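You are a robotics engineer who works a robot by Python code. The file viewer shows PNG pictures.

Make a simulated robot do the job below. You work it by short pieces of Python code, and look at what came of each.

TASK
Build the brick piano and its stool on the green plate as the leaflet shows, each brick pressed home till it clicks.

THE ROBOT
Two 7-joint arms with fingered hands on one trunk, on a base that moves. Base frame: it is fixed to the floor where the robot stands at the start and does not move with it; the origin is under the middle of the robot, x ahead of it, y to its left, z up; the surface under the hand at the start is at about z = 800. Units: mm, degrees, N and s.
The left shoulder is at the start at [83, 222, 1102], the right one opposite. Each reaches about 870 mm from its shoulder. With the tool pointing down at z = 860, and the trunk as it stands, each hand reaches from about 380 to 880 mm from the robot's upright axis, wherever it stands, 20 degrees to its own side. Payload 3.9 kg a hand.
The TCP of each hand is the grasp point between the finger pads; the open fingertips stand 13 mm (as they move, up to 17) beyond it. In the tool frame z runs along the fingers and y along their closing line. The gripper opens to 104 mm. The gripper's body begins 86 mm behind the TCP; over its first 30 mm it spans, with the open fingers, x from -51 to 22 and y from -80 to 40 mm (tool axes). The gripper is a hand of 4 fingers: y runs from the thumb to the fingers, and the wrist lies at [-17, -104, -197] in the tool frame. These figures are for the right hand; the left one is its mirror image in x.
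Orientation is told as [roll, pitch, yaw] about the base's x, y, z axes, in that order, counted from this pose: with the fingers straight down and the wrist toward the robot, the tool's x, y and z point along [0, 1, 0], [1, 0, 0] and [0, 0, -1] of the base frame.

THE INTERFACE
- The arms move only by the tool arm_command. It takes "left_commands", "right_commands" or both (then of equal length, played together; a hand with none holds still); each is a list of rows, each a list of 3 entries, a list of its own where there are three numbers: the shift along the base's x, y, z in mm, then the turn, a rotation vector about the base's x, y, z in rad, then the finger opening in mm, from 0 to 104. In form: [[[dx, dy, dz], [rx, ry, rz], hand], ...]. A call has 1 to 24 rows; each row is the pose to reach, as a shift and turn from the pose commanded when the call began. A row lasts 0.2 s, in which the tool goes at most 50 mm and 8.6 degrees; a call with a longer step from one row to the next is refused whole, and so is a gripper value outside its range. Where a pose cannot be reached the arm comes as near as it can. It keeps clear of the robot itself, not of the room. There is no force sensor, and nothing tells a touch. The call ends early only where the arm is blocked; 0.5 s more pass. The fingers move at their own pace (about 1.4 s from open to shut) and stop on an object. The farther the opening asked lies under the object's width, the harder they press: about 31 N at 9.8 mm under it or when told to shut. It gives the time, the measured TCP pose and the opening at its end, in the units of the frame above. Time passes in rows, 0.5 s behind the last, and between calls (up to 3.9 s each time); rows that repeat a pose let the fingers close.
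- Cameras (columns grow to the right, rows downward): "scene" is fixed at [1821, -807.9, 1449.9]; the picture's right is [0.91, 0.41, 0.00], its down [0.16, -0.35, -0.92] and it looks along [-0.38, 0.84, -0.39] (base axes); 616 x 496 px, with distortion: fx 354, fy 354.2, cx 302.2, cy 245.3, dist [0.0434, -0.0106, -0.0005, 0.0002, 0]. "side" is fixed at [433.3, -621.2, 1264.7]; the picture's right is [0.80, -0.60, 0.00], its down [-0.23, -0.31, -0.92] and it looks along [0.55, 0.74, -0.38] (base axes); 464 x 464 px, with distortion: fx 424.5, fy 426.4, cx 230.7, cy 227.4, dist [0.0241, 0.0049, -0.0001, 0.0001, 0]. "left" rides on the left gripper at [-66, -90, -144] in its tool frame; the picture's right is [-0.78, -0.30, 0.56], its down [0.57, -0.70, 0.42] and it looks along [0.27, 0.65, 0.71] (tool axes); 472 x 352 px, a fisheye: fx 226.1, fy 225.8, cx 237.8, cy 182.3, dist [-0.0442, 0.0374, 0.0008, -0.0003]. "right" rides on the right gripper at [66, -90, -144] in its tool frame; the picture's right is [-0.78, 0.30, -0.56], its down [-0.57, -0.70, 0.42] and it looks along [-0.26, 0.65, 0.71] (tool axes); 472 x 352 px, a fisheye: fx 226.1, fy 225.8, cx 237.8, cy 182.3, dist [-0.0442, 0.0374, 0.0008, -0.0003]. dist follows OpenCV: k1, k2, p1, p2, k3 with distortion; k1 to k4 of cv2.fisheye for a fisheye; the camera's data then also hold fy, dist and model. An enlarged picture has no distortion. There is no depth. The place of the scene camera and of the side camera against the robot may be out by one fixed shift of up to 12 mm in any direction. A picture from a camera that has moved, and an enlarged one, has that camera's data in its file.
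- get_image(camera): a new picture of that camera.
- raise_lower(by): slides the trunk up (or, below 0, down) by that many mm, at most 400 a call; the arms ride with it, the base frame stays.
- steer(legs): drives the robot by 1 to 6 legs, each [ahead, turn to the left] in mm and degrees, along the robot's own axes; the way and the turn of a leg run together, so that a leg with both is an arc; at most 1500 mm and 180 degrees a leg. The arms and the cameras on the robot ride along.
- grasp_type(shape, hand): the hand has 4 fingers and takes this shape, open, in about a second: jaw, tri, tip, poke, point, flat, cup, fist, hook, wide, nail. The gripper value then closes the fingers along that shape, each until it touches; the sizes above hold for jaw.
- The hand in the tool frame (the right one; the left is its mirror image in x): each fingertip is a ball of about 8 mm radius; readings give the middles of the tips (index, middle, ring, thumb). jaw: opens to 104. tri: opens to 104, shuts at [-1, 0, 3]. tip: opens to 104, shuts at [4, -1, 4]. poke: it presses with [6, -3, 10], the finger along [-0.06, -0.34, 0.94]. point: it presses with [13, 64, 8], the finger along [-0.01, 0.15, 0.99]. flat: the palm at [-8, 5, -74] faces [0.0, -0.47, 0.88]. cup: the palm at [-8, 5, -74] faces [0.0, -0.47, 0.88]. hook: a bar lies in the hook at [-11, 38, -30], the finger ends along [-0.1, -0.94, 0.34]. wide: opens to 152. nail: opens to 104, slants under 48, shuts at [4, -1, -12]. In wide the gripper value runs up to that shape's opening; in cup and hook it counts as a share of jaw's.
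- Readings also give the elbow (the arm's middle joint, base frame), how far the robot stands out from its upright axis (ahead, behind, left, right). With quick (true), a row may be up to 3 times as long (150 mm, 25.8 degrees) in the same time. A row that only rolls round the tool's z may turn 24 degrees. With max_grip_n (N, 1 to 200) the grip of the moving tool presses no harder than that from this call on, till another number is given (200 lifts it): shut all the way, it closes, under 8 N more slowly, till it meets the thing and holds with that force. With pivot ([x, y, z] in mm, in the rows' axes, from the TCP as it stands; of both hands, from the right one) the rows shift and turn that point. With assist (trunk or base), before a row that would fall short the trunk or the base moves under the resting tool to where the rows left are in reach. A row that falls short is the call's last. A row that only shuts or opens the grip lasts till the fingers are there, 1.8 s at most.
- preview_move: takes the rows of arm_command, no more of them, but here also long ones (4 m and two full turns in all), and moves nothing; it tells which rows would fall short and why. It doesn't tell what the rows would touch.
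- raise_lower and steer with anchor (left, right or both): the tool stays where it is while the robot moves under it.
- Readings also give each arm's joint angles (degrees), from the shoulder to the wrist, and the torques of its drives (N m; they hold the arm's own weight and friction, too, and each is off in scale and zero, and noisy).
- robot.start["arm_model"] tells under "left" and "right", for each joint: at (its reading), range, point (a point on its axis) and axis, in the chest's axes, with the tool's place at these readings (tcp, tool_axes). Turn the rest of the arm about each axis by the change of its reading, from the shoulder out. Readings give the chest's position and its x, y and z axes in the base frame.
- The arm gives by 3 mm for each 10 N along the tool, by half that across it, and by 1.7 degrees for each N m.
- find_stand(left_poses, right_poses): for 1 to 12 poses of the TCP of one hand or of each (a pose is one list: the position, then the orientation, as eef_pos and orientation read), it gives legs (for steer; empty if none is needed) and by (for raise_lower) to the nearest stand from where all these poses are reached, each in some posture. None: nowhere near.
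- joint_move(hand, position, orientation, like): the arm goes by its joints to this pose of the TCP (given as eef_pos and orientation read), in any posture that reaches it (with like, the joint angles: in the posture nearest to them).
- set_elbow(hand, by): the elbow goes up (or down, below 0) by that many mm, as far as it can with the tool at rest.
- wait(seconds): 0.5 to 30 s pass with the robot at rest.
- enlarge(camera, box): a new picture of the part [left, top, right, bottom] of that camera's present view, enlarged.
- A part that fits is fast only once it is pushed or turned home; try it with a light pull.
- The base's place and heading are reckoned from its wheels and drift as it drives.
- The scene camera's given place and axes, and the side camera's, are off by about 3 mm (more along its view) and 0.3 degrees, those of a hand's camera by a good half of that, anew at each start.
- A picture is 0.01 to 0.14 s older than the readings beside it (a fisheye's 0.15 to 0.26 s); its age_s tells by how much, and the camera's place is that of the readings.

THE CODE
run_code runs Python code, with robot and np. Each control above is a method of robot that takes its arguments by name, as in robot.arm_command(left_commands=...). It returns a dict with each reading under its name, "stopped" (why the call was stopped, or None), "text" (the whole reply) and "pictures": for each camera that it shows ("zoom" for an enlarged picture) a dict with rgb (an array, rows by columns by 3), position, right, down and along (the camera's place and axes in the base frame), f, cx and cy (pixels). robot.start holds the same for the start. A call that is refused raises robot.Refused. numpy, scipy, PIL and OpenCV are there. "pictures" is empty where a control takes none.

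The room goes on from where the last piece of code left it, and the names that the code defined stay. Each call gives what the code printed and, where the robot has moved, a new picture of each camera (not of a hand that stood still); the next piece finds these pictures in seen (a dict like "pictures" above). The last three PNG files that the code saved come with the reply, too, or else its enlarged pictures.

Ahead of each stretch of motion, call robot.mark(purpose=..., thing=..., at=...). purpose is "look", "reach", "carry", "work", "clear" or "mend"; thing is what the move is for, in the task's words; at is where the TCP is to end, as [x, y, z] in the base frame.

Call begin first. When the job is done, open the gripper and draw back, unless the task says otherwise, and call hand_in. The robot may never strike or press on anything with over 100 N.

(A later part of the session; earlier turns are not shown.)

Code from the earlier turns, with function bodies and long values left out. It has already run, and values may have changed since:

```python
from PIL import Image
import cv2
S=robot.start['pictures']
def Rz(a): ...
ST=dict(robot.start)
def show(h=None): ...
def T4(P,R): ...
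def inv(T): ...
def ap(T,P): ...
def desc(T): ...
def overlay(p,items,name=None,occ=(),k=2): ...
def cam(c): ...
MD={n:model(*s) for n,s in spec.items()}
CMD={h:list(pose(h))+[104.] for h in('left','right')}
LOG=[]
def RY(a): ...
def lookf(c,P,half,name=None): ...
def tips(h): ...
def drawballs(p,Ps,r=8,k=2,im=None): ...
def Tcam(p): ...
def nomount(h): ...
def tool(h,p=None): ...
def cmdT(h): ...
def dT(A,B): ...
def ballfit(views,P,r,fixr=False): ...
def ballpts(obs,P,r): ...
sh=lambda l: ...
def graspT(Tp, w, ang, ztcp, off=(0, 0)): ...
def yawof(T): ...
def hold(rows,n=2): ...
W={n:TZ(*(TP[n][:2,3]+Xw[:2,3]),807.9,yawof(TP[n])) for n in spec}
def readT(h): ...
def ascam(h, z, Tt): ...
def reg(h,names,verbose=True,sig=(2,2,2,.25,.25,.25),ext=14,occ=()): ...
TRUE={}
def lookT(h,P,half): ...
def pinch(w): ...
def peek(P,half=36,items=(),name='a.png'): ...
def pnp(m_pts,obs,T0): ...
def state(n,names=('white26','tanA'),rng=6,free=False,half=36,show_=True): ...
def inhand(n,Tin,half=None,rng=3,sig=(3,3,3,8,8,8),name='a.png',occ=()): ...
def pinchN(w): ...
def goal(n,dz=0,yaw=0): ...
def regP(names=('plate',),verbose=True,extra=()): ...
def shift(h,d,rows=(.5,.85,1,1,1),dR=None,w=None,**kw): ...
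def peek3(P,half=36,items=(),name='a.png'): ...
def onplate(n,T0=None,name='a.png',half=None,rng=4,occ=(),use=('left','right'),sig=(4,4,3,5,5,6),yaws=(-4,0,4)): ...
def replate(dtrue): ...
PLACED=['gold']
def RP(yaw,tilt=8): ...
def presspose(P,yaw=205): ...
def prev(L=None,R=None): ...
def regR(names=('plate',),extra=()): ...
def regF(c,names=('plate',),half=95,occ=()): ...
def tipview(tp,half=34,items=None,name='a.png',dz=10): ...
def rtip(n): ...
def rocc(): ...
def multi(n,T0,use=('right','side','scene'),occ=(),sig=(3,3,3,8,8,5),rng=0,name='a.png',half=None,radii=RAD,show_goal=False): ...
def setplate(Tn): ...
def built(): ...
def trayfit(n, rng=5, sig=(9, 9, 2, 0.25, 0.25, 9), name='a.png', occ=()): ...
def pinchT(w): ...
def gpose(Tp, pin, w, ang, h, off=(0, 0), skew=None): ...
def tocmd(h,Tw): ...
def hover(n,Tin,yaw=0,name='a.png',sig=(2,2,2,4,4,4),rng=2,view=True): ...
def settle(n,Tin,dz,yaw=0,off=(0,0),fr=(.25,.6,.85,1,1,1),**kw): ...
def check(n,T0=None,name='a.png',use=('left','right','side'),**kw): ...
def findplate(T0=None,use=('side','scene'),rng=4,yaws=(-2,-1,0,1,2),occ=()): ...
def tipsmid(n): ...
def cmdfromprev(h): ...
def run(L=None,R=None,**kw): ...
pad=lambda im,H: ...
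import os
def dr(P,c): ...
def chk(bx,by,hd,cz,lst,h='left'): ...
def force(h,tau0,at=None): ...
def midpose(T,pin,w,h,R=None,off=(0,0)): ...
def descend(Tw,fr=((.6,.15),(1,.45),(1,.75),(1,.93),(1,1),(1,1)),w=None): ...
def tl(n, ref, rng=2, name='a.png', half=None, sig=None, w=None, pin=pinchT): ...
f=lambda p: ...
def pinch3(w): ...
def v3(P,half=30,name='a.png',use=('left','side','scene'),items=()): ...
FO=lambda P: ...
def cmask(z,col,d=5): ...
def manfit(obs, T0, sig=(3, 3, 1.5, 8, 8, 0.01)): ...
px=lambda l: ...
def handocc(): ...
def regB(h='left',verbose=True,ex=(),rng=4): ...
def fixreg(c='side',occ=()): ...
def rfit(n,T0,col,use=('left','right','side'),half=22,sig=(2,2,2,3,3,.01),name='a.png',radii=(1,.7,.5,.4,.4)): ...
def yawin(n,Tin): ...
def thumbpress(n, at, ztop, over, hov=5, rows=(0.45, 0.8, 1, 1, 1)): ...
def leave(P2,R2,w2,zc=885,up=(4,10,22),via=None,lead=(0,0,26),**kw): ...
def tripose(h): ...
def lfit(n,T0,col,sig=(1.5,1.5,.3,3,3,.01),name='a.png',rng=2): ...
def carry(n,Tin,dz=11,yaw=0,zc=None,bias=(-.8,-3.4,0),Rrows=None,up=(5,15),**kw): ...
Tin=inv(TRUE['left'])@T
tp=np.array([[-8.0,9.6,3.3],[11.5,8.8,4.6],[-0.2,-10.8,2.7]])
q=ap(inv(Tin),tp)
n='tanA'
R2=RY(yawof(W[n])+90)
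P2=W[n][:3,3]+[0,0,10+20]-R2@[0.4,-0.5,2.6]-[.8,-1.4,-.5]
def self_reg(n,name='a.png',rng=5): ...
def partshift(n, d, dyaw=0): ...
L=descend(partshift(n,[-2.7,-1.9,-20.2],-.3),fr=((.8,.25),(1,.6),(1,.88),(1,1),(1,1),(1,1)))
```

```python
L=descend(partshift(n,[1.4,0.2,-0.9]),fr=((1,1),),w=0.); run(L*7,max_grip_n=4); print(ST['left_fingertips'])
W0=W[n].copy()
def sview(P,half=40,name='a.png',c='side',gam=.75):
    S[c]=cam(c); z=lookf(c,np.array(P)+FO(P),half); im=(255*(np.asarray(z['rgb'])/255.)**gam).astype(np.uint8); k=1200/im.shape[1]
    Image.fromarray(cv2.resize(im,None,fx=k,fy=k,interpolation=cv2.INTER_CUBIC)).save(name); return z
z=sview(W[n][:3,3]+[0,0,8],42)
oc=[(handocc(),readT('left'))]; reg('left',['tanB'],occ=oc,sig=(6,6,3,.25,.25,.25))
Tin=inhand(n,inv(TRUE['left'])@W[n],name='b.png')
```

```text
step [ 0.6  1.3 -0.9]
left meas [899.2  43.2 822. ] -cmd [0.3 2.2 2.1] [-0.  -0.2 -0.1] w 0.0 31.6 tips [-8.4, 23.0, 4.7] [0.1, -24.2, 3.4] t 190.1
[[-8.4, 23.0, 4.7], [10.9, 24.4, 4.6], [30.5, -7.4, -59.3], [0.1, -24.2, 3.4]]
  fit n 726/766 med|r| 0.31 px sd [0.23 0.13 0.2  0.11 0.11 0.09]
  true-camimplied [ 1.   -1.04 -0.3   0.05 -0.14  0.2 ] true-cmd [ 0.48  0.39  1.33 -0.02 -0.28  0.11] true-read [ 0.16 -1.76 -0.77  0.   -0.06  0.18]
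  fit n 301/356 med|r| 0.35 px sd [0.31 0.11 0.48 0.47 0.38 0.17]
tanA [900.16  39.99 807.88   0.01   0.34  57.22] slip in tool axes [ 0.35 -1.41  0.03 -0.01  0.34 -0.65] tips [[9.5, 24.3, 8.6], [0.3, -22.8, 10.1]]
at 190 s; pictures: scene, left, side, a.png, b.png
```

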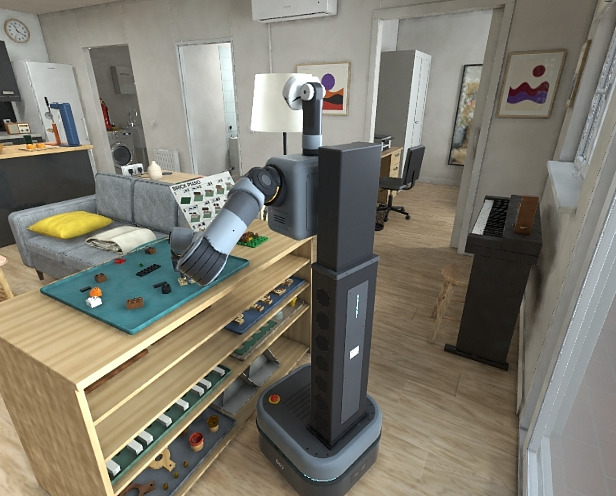

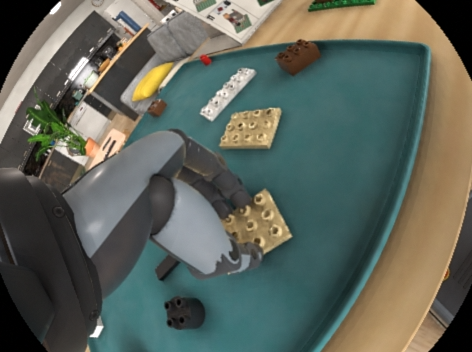

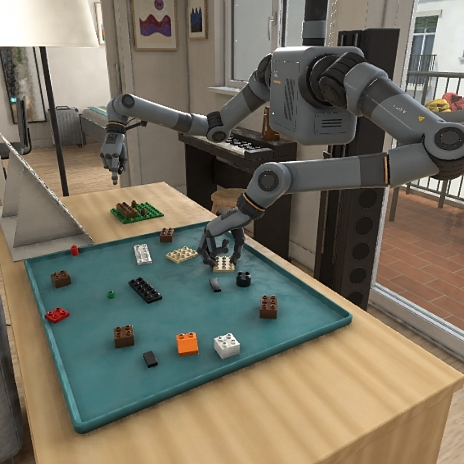

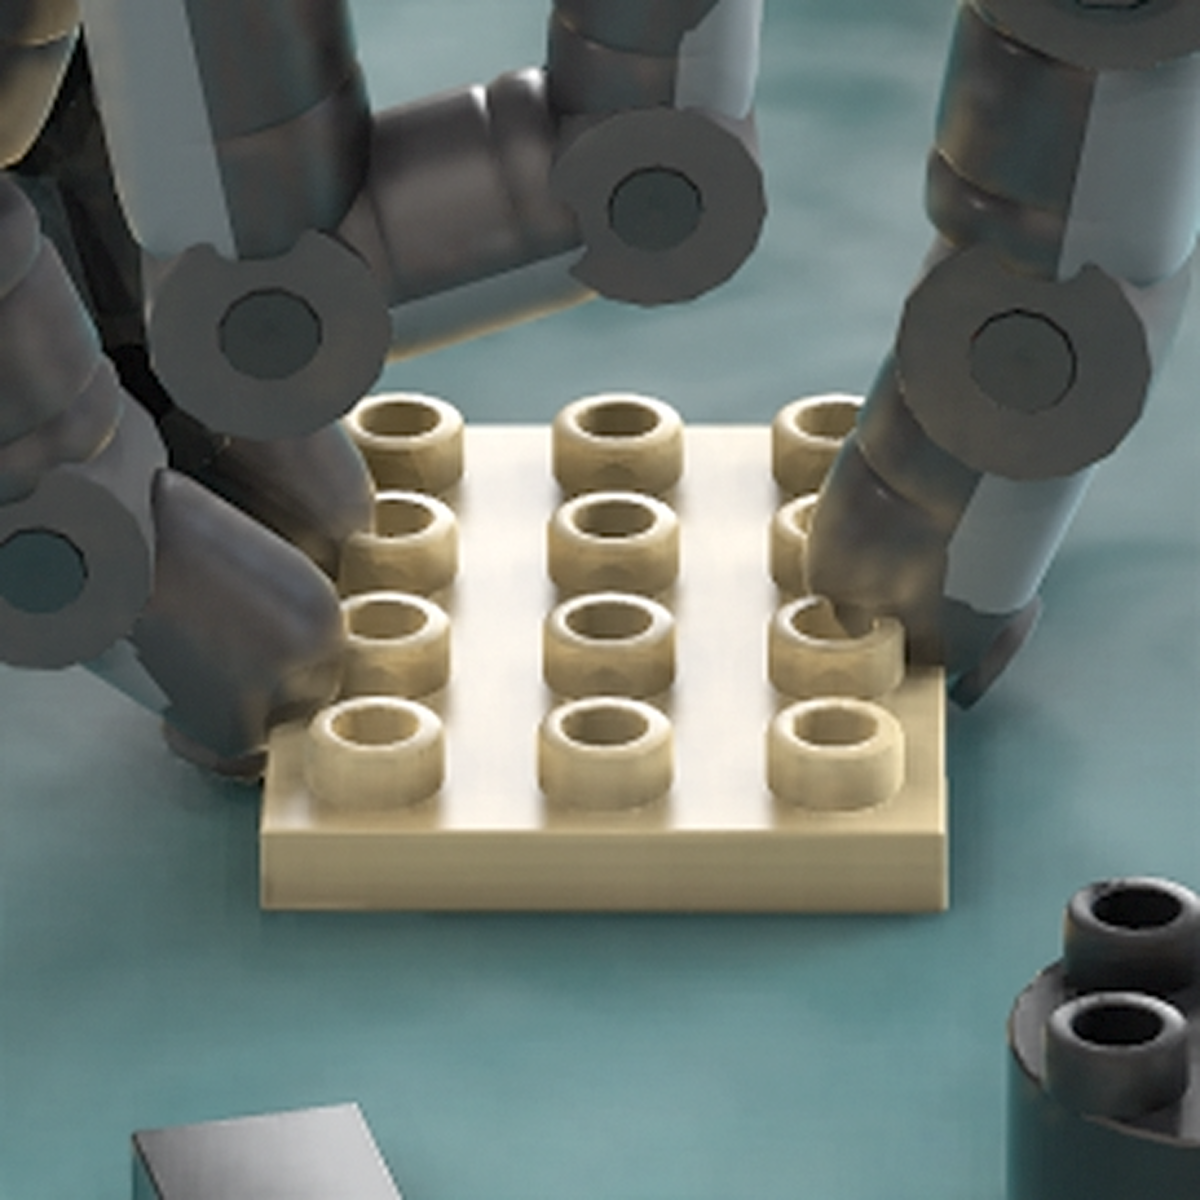

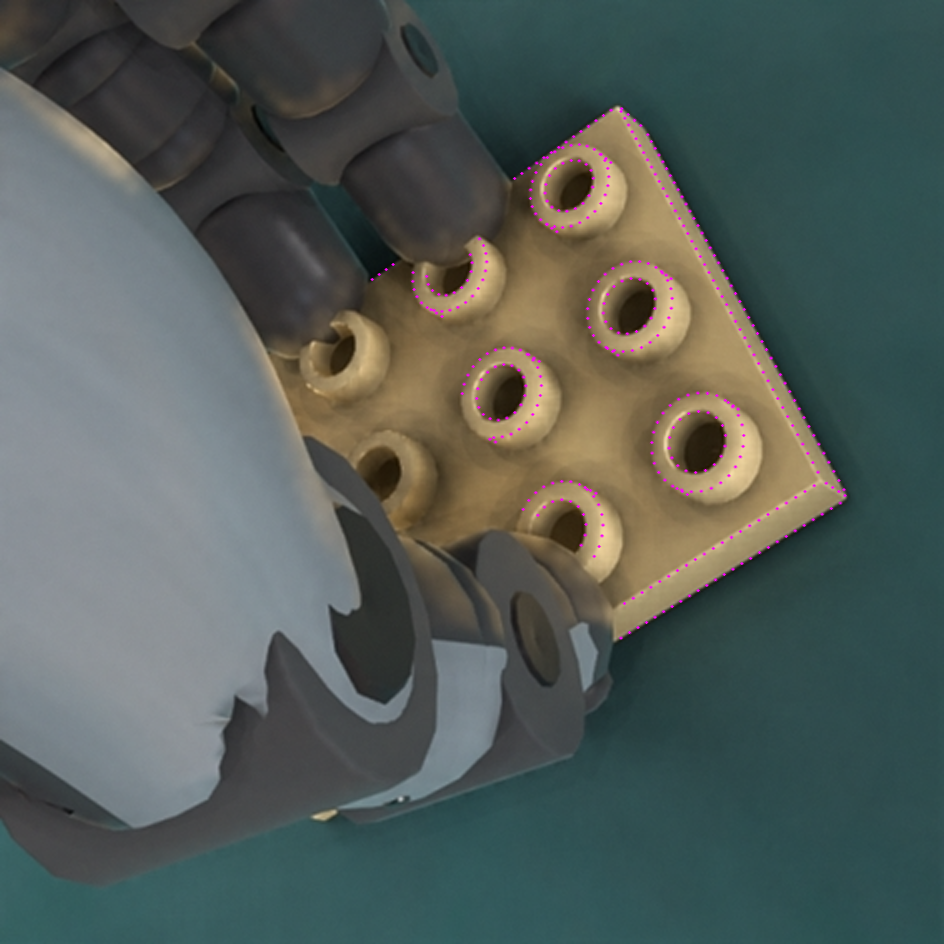

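```python
robot.mark(purpose='carry',thing='tan 3x4 plate',at=goal('tanA',14)[:3,3].round().tolist())
shift('left',[0,0,14],rows=(.15,.4,.7,1,1,1)); print(ST['left_fingertips'])
z=sview(W[n][:3,3]+[0,0,16],42)
oc=[(handocc(),readT('left'))]; reg('left',['tanB'],occ=oc,sig=(6,6,3,.25,.25,.25))
Tin=inhand(n,Tin,name='b.png')
```

```text
left meas [899.9  41.9 833.7] -cmd [ 1.   0.9 -0.2] [ 0.1 -0.2 -0.1] w 0.0 31.1 tips [-9.0, 22.1, 4.5] [0.1, -24.2, 3.4] t 191.4
[[-9.0, 22.1, 4.5], [10.9, 24.4, 4.6], [29.6, -5.8, -60.9], [0.1, -24.2, 3.4]]
  fit n 747/771 med|r| 0.32 px sd [0.22 0.12 0.21 0.11 0.11 0.08]
  true-camimplied [ 0.24  0.78 -1.29  0.07 -0.14  0.23] true-cmd [ 0.37 -0.04 -0.53  0.03 -0.26  0.09] true-read [-0.65 -0.89 -0.33 -0.08 -0.07  0.17]
  fit n 307/357 med|r| 0.26 px sd [0.3  0.1  0.48 0.47 0.39 0.17]
tanA [900.04  39.27 819.23   1.08   2.42  57.11] slip in tool axes [ 0.25 -0.16  0.77 -0.99  2.13  0.11] tips [[9.9, 23.8, 9.6], [0.2, -22.4, 11.3]]
at 191 s; pictures: scene, left, side, a.png, b.png
```

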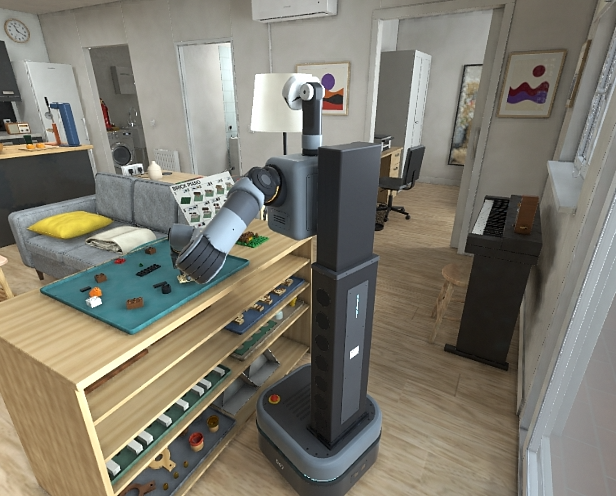

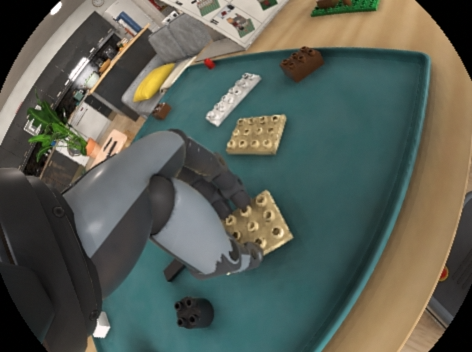

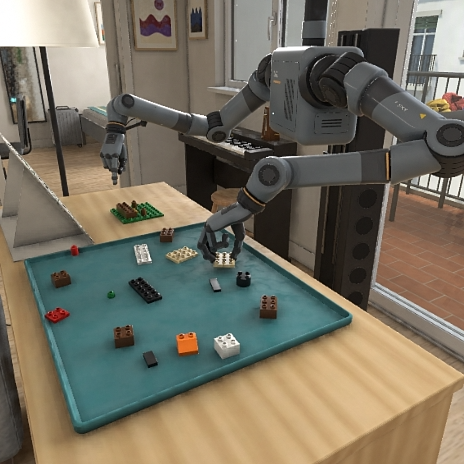

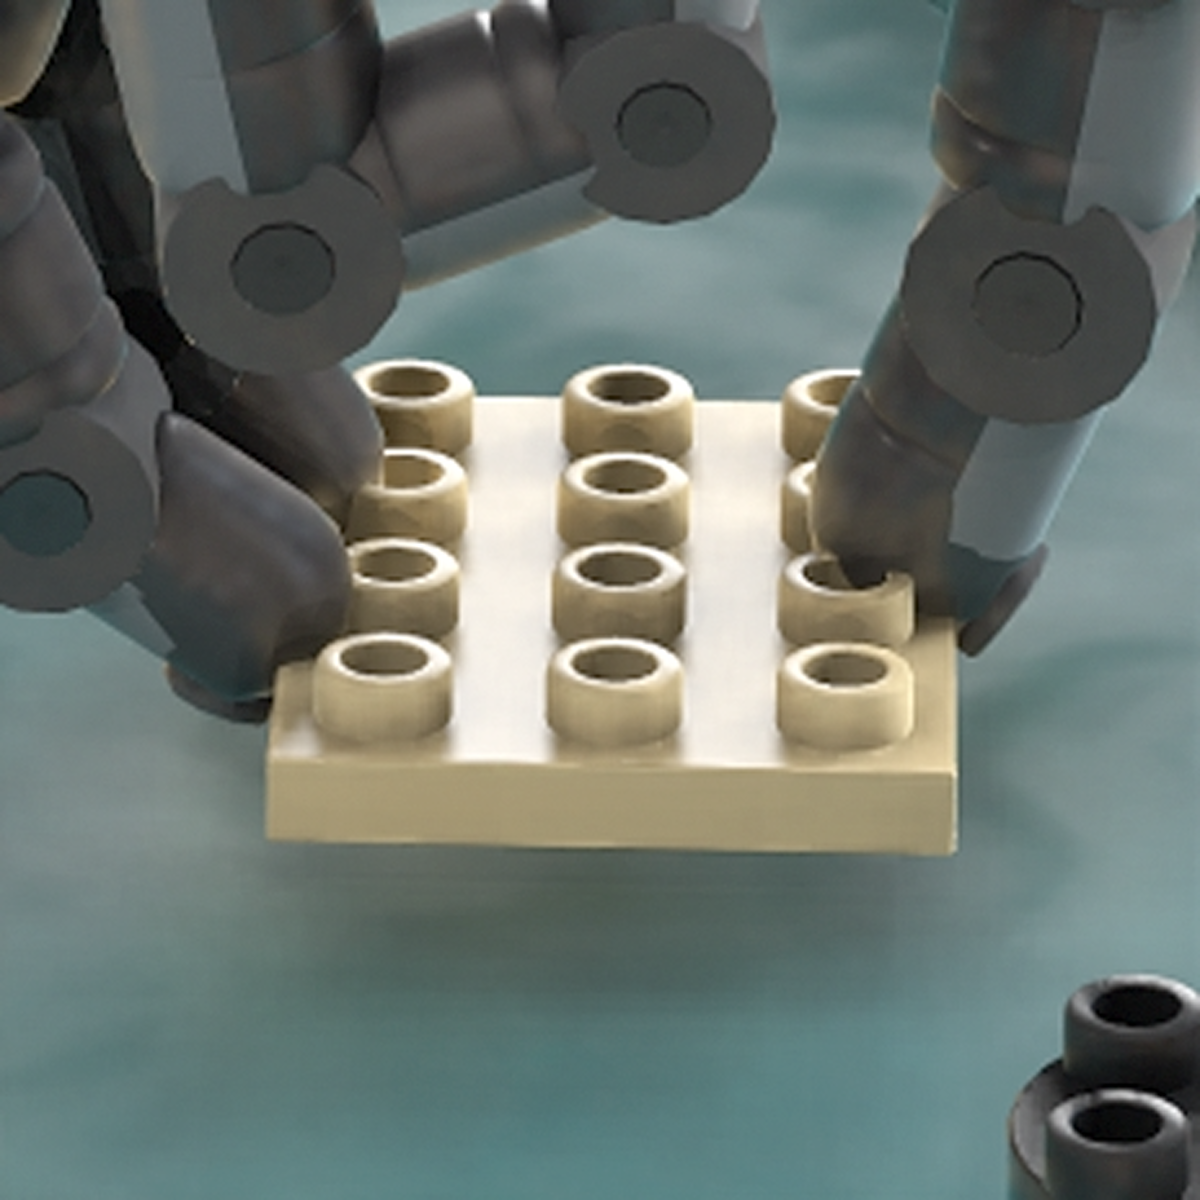

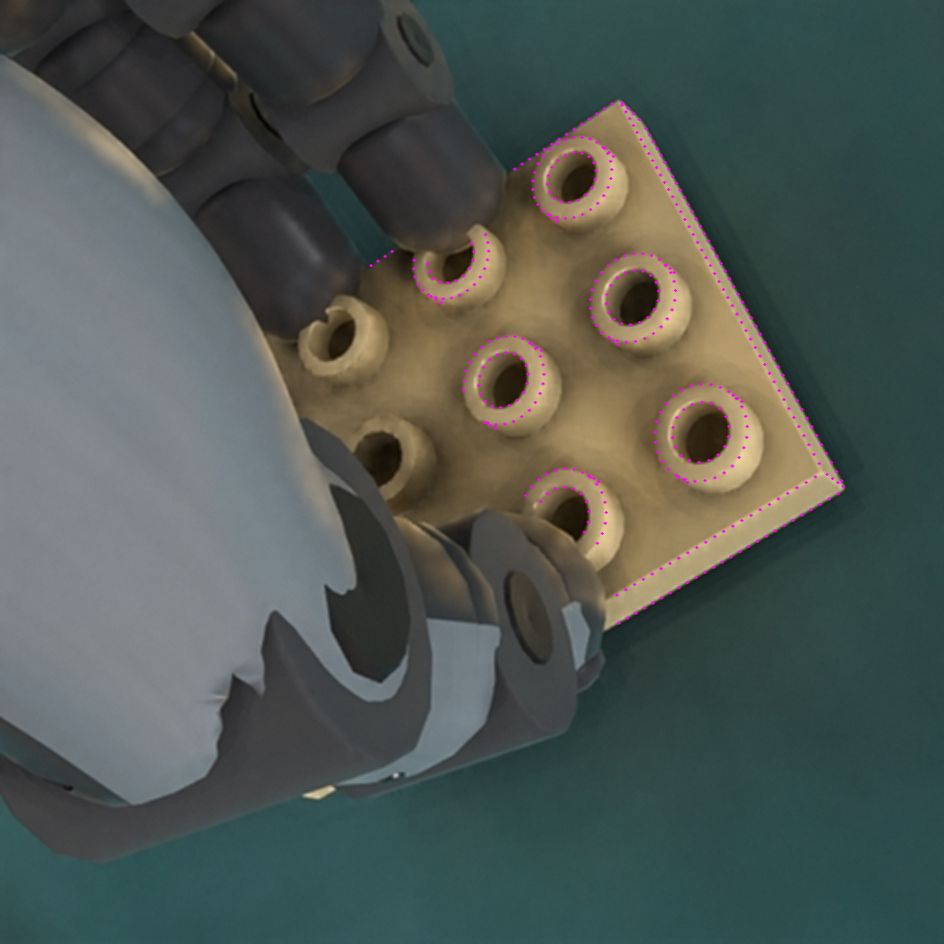

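```python
carry(n,Tin,dz=10,up=(8,)); show('left'); print(ST['left_fingertips'])
for c in('side','scene'): S[c]=cam(c)
def hover(n,Tin,yaw=0,name='a.png',sig=(2,2,2,4,4,4),rng=2,use=('left','right','side')):
    ex=[(MD[n],readT('left')@Tin)]
    Tt=regB('left',ex=ex)
    Tin=inhand(n,Tin,name=None,sig=sig,rng=rng,occ=built()); cam('right')
    regB('right',False,ex=[(MD[n],Tt@Tin)])
    if 'side' in use: S['side']=cam('side')
    print('left only',desc(inv(goal(n,0,yaw))@Tt@Tin))
    T=multi(n,Tt@Tin,use=use,occ=built(),sig=(2,2,2,3,3,3),name=name)
    return inv(Tt)@T
Tin=hover(n,Tin)
```

```text
16
every row is in reach
left meas [850.  522.3 848.9] -cmd [ 1.6  1.1 -1.2] [-0.2  0.1 -0.2] w 0.0 31.0 tips [-9.0, 22.1, 4.5] [0.1, -24.2, 3.4] t 194.8
left [850.0, 522.3, 848.9] [-2.4, 1.2, 88.4] w 31.0 q [52.8, 16.6, -53.5, 77.8, 63.0, -60.9, -14.9] elb [975.1, 101.2, 1042.2]
t 194.8 base [1363.2, 226.1, 160.8] chest [1363.6, 224.0, 1197.9] out [670.0, 235.0, 317.0, 440.0]
[[-9.0, 22.1, 4.5], [10.9, 24.4, 4.6], [29.6, -5.8, -60.9], [0.1, -24.2, 3.4]]
  fit n 1857/1923 med|r| 0.20 px sd [0.04 0.04 0.12 0.14 0.15 0.04]
  true-camimplied [-0.25 -4.4  -1.28  0.01 -0.21  0.04] true-cmd [ 2.17 -3.11 -2.36 -0.14  0.   -0.12] true-read [ 0.53 -4.24 -1.19  0.03 -0.05  0.08]
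  fit n 325/358 med|r| 0.29 px sd [0.1  0.28 0.46 0.41 0.44 0.17]
tanA [849.96 516.05 833.8   -0.21   0.59  -0.79] slip in tool axes [ 0.07 -0.17 -0.22  0.3   0.43 -0.01] tips [[9.9, 23.9, 9.5], [0.2, -22.3, 10.9]]
left only [ 2.84  0.17  7.86 -0.23  0.6  -0.22]
  fit n 1085/1433 med|r| 0.50 px sd [0.03 0.04 0.03 0.11 0.08 0.09]
tanA in goal frame [ 2.94  0.02  8.16 -0.21  0.31 -0.26]
at 195 s; pictures: scene, left, side, a.png
```

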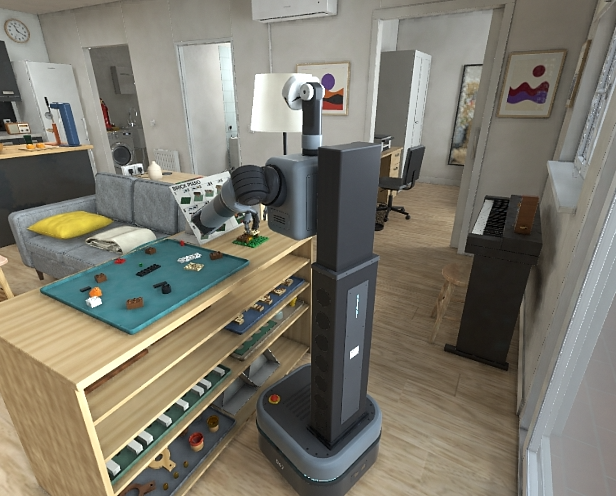

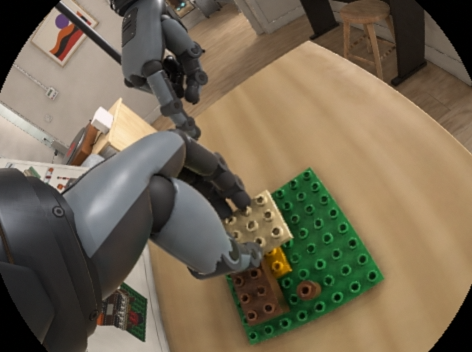

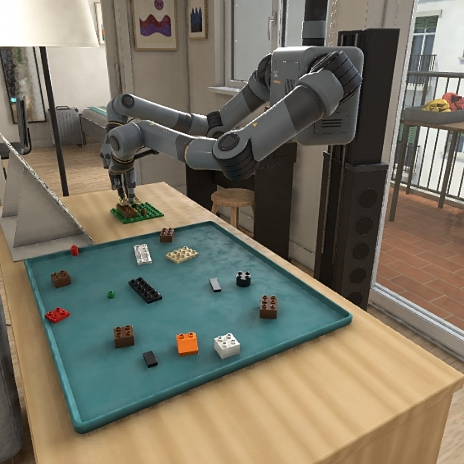

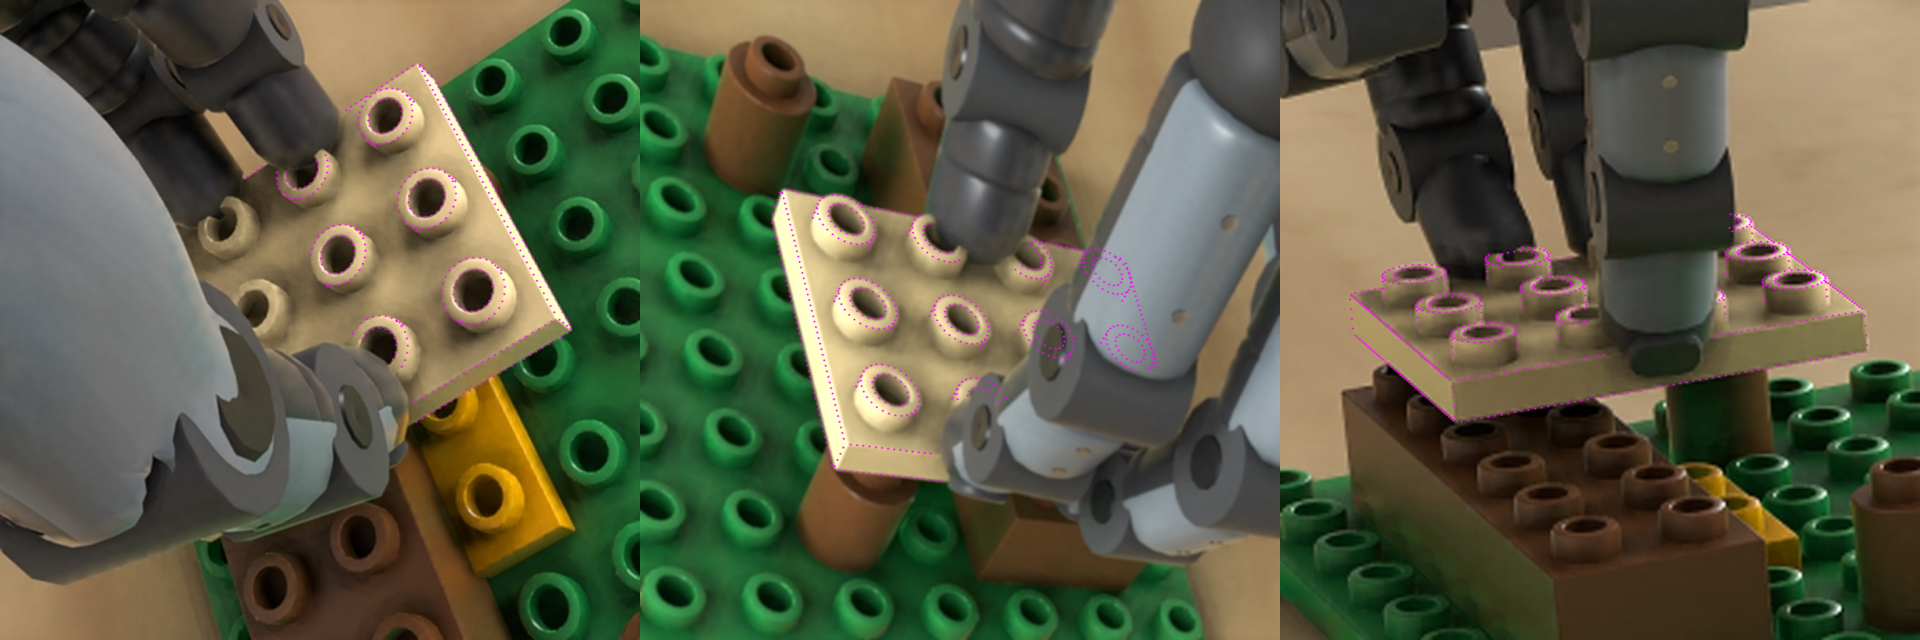

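```python
settle(n,Tin,5.0,fr=(.3,.7,1,1,1))
Tin=hover(n,Tin,sig=(.5,.5,.5,1,1,1),rng=1,name=None)
```

```text
step [-3.02 -0.04 -3.15]
left meas [845.1 522.4 846.5] -cmd [-0.2  1.3 -0.4] [0.  0.1 0.1] w 0.0 31.0 tips [-9.0, 22.1, 4.5] [0.1, -24.2, 3.4] t 195.8
  fit n 1888/1954 med|r| 0.20 px sd [0.04 0.04 0.12 0.14 0.15 0.04]
  true-camimplied [-0.86 -3.99 -1.58 -0.07 -0.15  0.2 ] true-cmd [-0.28 -3.13 -1.27  0.01 -0.15  0.23] true-read [-0.04 -4.39 -0.85 -0.02 -0.21  0.1 ]
  fit n 326/358 med|r| 0.30 px sd [0.09 0.2  0.31 0.33 0.38 0.16]
tanA [844.65 515.98 831.89   0.05   0.17  -0.16] slip in tool axes [ 0.07  0.05  0.13  0.11  0.34 -0.06] tips [[9.9, 24.0, 9.4], [0.1, -22.2, 10.7]]
left only [-2.46  0.05  5.95  0.04  0.19  0.41]
  fit n 1148/1437 med|r| 0.53 px sd [0.03 0.04 0.03 0.11 0.08 0.09]
tanA in goal frame [-2.43  0.04  6.17 -0.05 -0.05  0.23]
at 196 s; pictures: scene, left, side, 838_zoom.png, 839_zoom.png, 840_zoom.png
```

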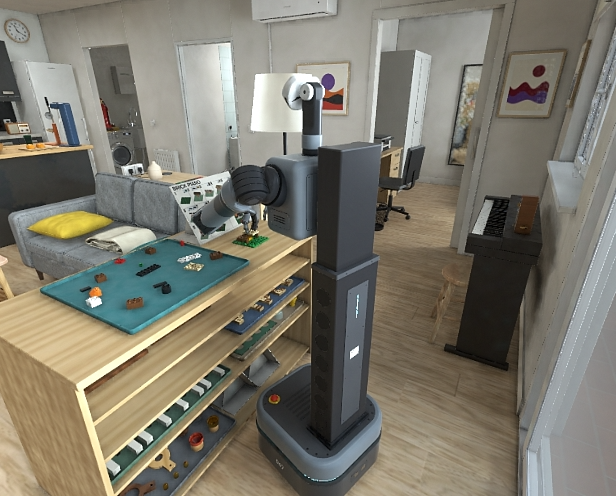

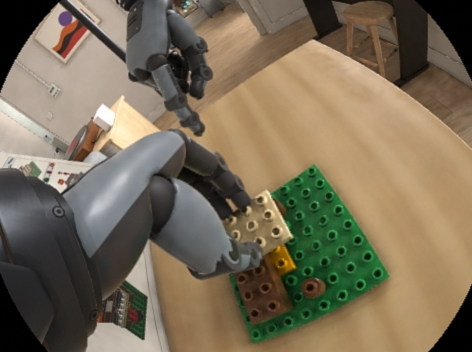

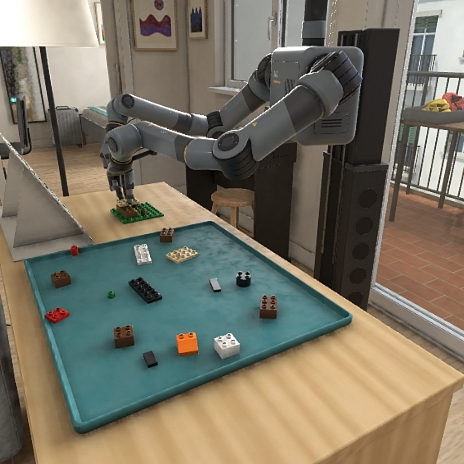

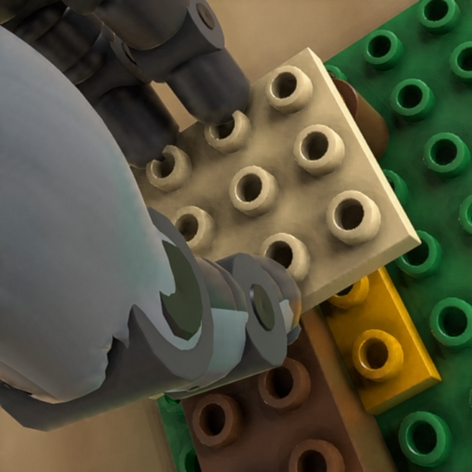

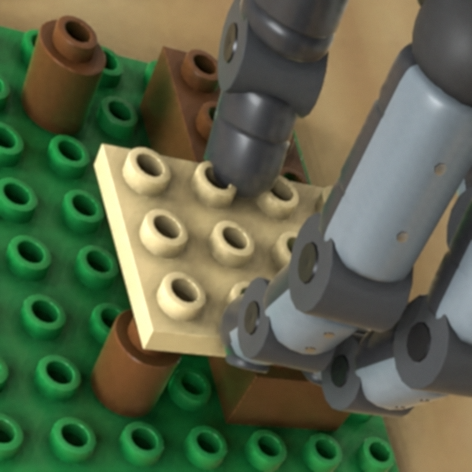

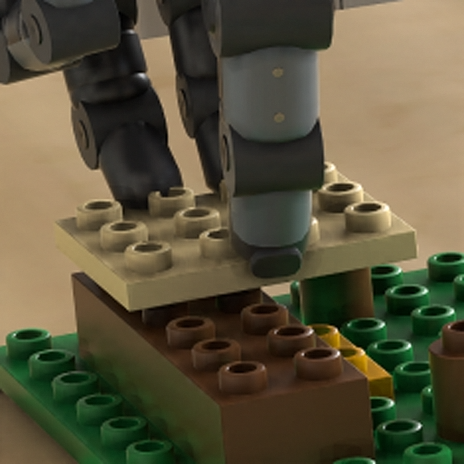

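```python
settle(n,Tin,4.6,off=(-.1,0),fr=(.2,.6,1,1))
Tin=hover(n,Tin,sig=(.5,.5,.5,1,1,1),rng=1)
```

```text
step [ 2.35 -0.07 -1.57]
left meas [847.6 522.  845.1] -cmd [-0.1  0.9 -0.2] [-0.   0.   0.4] w 0.0 31.0 tips [-9.0, 22.1, 4.5] [0.1, -24.2, 3.4] t 196.7
  fit n 1858/1912 med|r| 0.20 px sd [0.04 0.04 0.12 0.14 0.15 0.04]
  true-camimplied [ 0.42 -3.11 -0.62 -0.01 -0.16  0.16] true-cmd [-0.22 -3.53 -0.28 -0.07 -0.12  0.45] true-read [-0.13 -4.46 -0.03 -0.05 -0.13  0.07]
  fit n 310/358 med|r| 0.29 px sd [0.09 0.2  0.32 0.34 0.38 0.16]
tanA [847.05 515.48 831.37  -0.01   0.34  -0.16] slip in tool axes [ 0.04 -0.01  0.17 -0.06  0.31 -0.2 ] tips [[9.9, 24.0, 9.4], [0.1, -22.2, 10.7]]
left only [-0.07 -0.43  5.43 -0.02  0.35  0.41]
  fit n 1069/1432 med|r| 0.56 px sd [0.04 0.05 0.03 0.12 0.09 0.09]
tanA in goal frame [ 0.05 -0.67  5.47  0.02 -0.76  0.49]
at 197 s; pictures: scene, side, a.png
```

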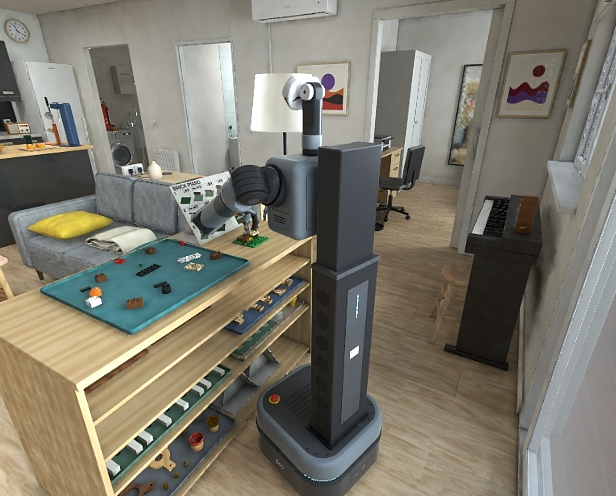

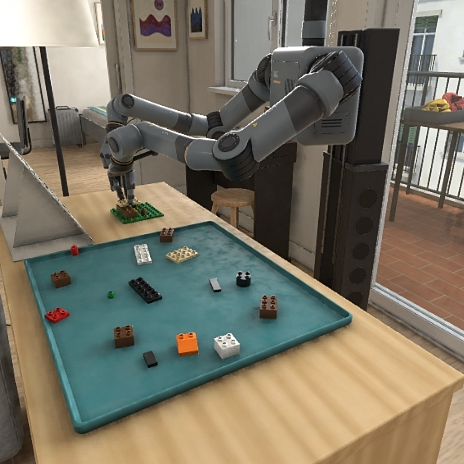

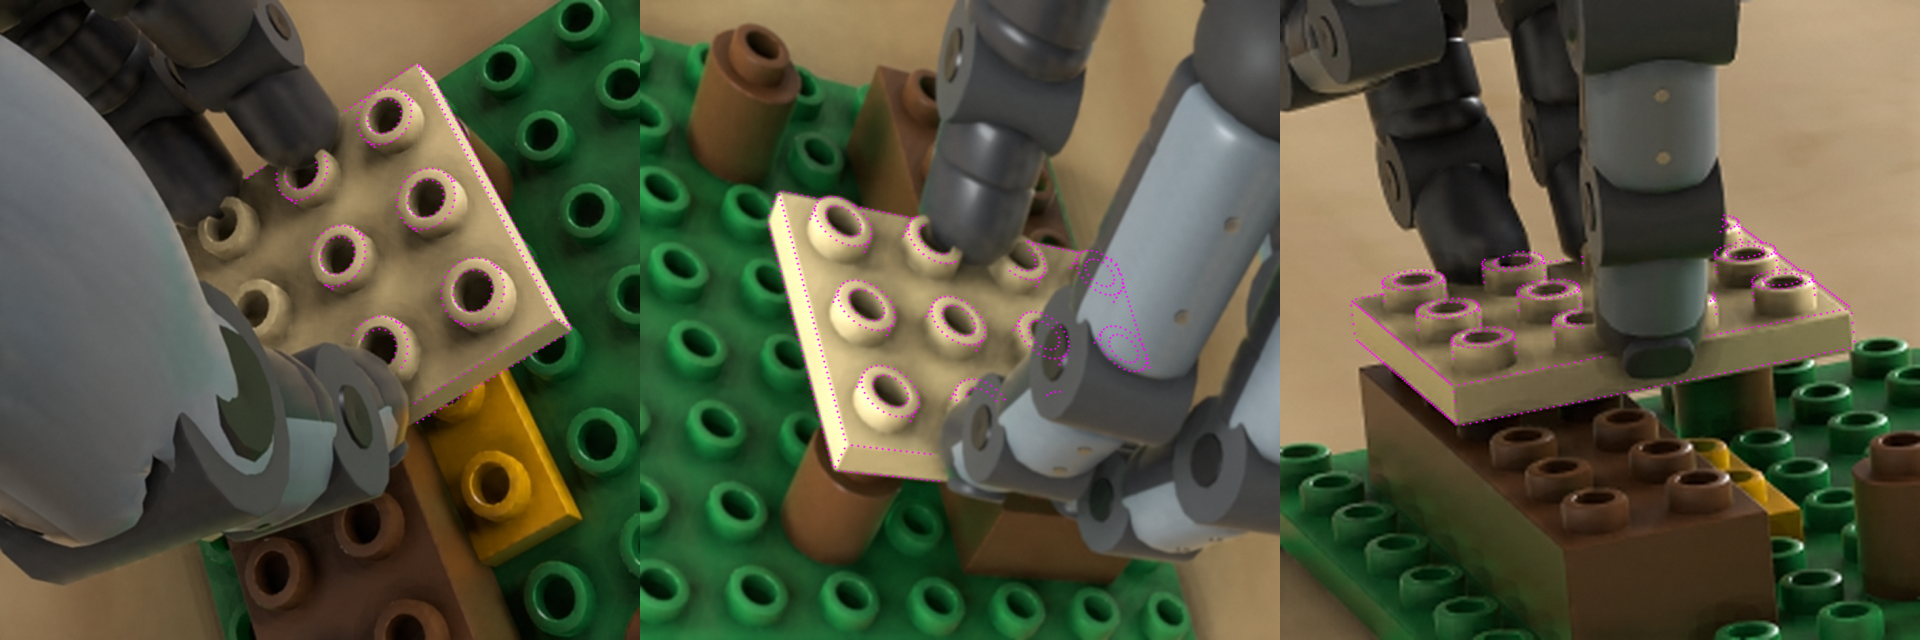

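```python
robot.mark(purpose='work',thing='tan 3x4 plate',at=goal('tanA',14)[:3,3].round().tolist())
tau0=np.array(ST['left_joint torques']); P,R_,w=CMD['left']; d=np.array([0,.5,0]); Rn=Rz(-.4)@R_
run([(P+d+[0,0,-z],Rn,w) for z in(.3,1.3,2.5,4,5,5,5)]); print(force('left',tau0),ST['left_fingertips'])
Tin=hover(n,Tin,sig=(1,1,2,3,3,1),rng=1)
```

```text
left meas [848.  522.9 844.1] -cmd [0.3 1.3 3.8] [-0.   0.1  0.2] w 0.0 31.3 tips [-9.0, 22.1, 4.5] [0.1, -24.2, 3.4] t 198.2
[-2.2  5.4  3.3] [[-9.0, 22.1, 4.5], [10.9, 24.4, 4.6], [29.6, -5.8, -60.9], [0.1, -24.2, 3.4]]
  fit n 1851/1906 med|r| 0.19 px sd [0.04 0.04 0.12 0.14 0.15 0.04]
  true-camimplied [-0.88 -3.47 -1.49 -0.   -0.11  0.23] true-cmd [ 0.27 -2.87  2.66  0.04 -0.04  0.29] true-read [-0.04 -4.21 -1.1   0.07 -0.14  0.12]
  fit n 304/354 med|r| 0.23 px sd [0.1  0.27 0.45 0.38 0.43 0.16]
tanA [847.41 517.01 829.77  -0.27   0.41  -0.75] slip in tool axes [ 0.2   0.58 -0.44  0.44  1.09  0.08] tips [[10.0, 23.6, 9.1], [0.2, -22.6, 10.0]]
left only [ 0.28  1.1   3.83 -0.28  0.42 -0.18]
  fit n 1095/1436 med|r| 0.53 px sd [0.03 0.05 0.03 0.11 0.08 0.1 ]
tanA in goal frame [ 0.39  0.93  4.17 -0.34  0.18 -0.24]
at 198 s; pictures: scene, side, a.png
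```

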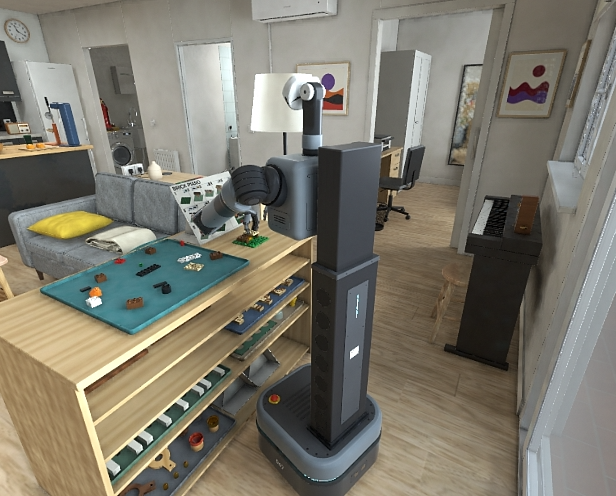

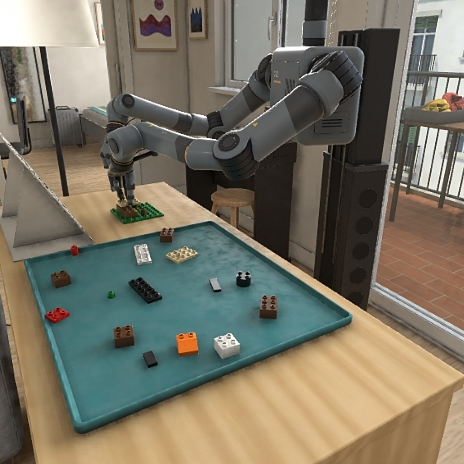

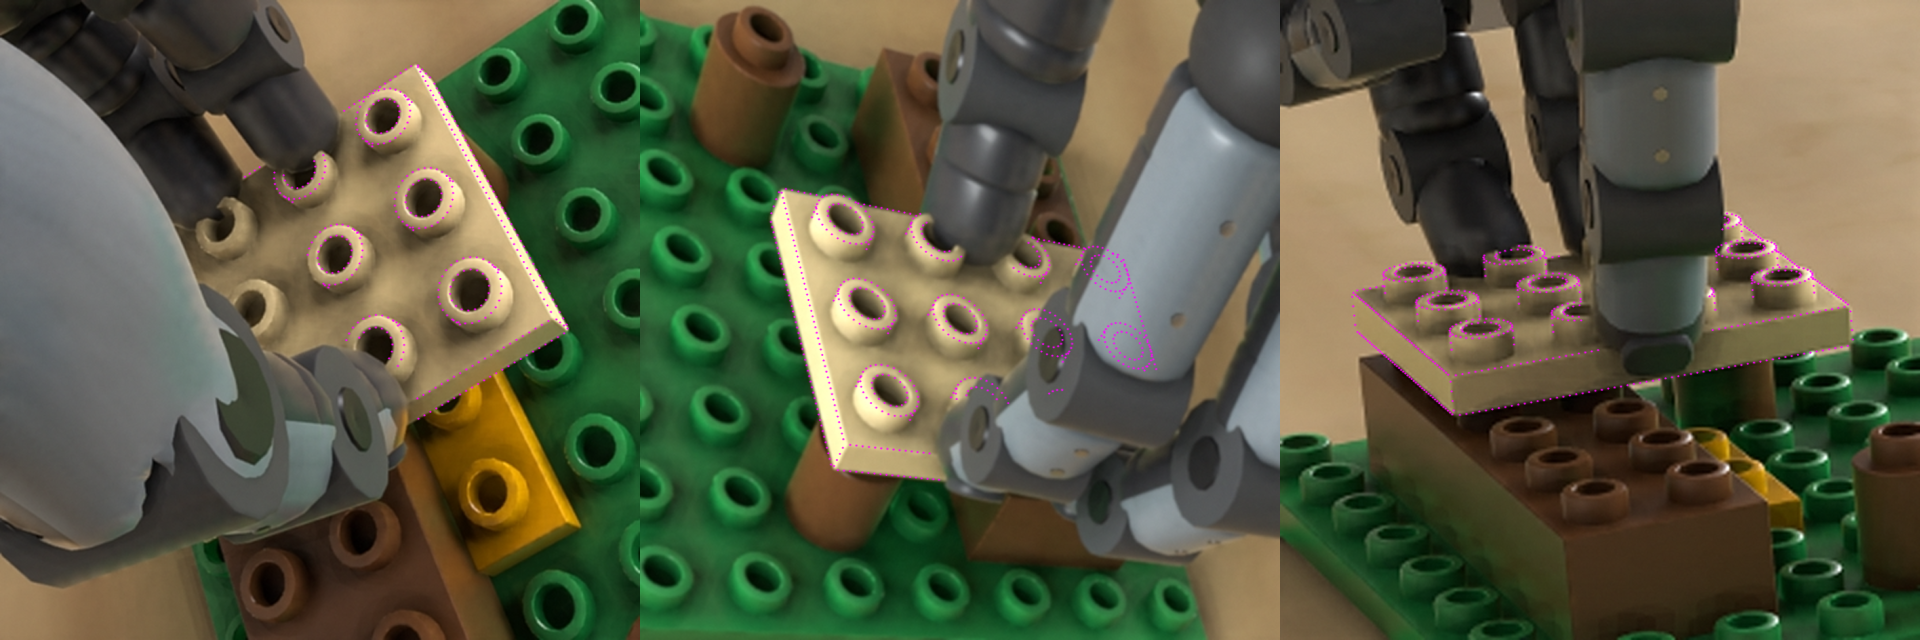

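```python
P,R_,w=CMD['left']; d=np.array([-.35,-1.15,0])
run([(P+[0,0,2.2],R_,w),(P+d+[0,0,2.4],R_,w),(P+d+[0,0,2.0],R_,w),(P+d+[0,0,.5],R_,w),(P+d+[0,0,-1],R_,w),(P+d+[0,0,-1],R_,w)]); print(force('left',tau0),ST['left_fingertips'])
Tin=hover(n,Tin,sig=(1,1,2,3,3,1),rng=1)
```

```text
left meas [847.8 519.9 843.2] -cmd [ 0.5 -0.5  3.9] [ 0.2 -0.   0.3] w 0.0 31.4 tips [-9.0, 22.1, 4.5] [0.1, -24.2, 3.4] t 199.5
[-3.2  7.   2.3] [[-9.0, 22.1, 4.5], [10.9, 24.4, 4.6], [29.6, -5.8, -60.9], [0.1, -24.2, 3.4]]
  fit n 1848/1904 med|r| 0.20 px sd [0.04 0.04 0.12 0.14 0.15 0.04]
  true-camimplied [ 0.36 -1.43  0.12 -0.   -0.17  0.22] true-cmd [ 0.11 -2.69  3.06  0.02 -0.07  0.33] true-read [-0.35 -2.17 -0.79 -0.15 -0.07  0.06]
  fit n 297/358 med|r| 0.26 px sd [0.1  0.28 0.45 0.39 0.44 0.17]
tanA [846.9  515.89 829.04   0.15   1.11  -0.47] slip in tool axes [ 0.13  0.02  0.47 -0.5   0.99 -0.28] tips [[9.9, 23.8, 9.2], [-0.0, -22.4, 10.3]]
left only [-0.22 -0.03  3.1   0.14  1.13  0.09]
  fit n 1126/1438 med|r| 0.46 px sd [0.03 0.04 0.03 0.11 0.07 0.09]
tanA in goal frame [-0.19 -0.11  3.    0.19  0.67 -0.03]
at 200 s; pictures: scene, side, a.png
```

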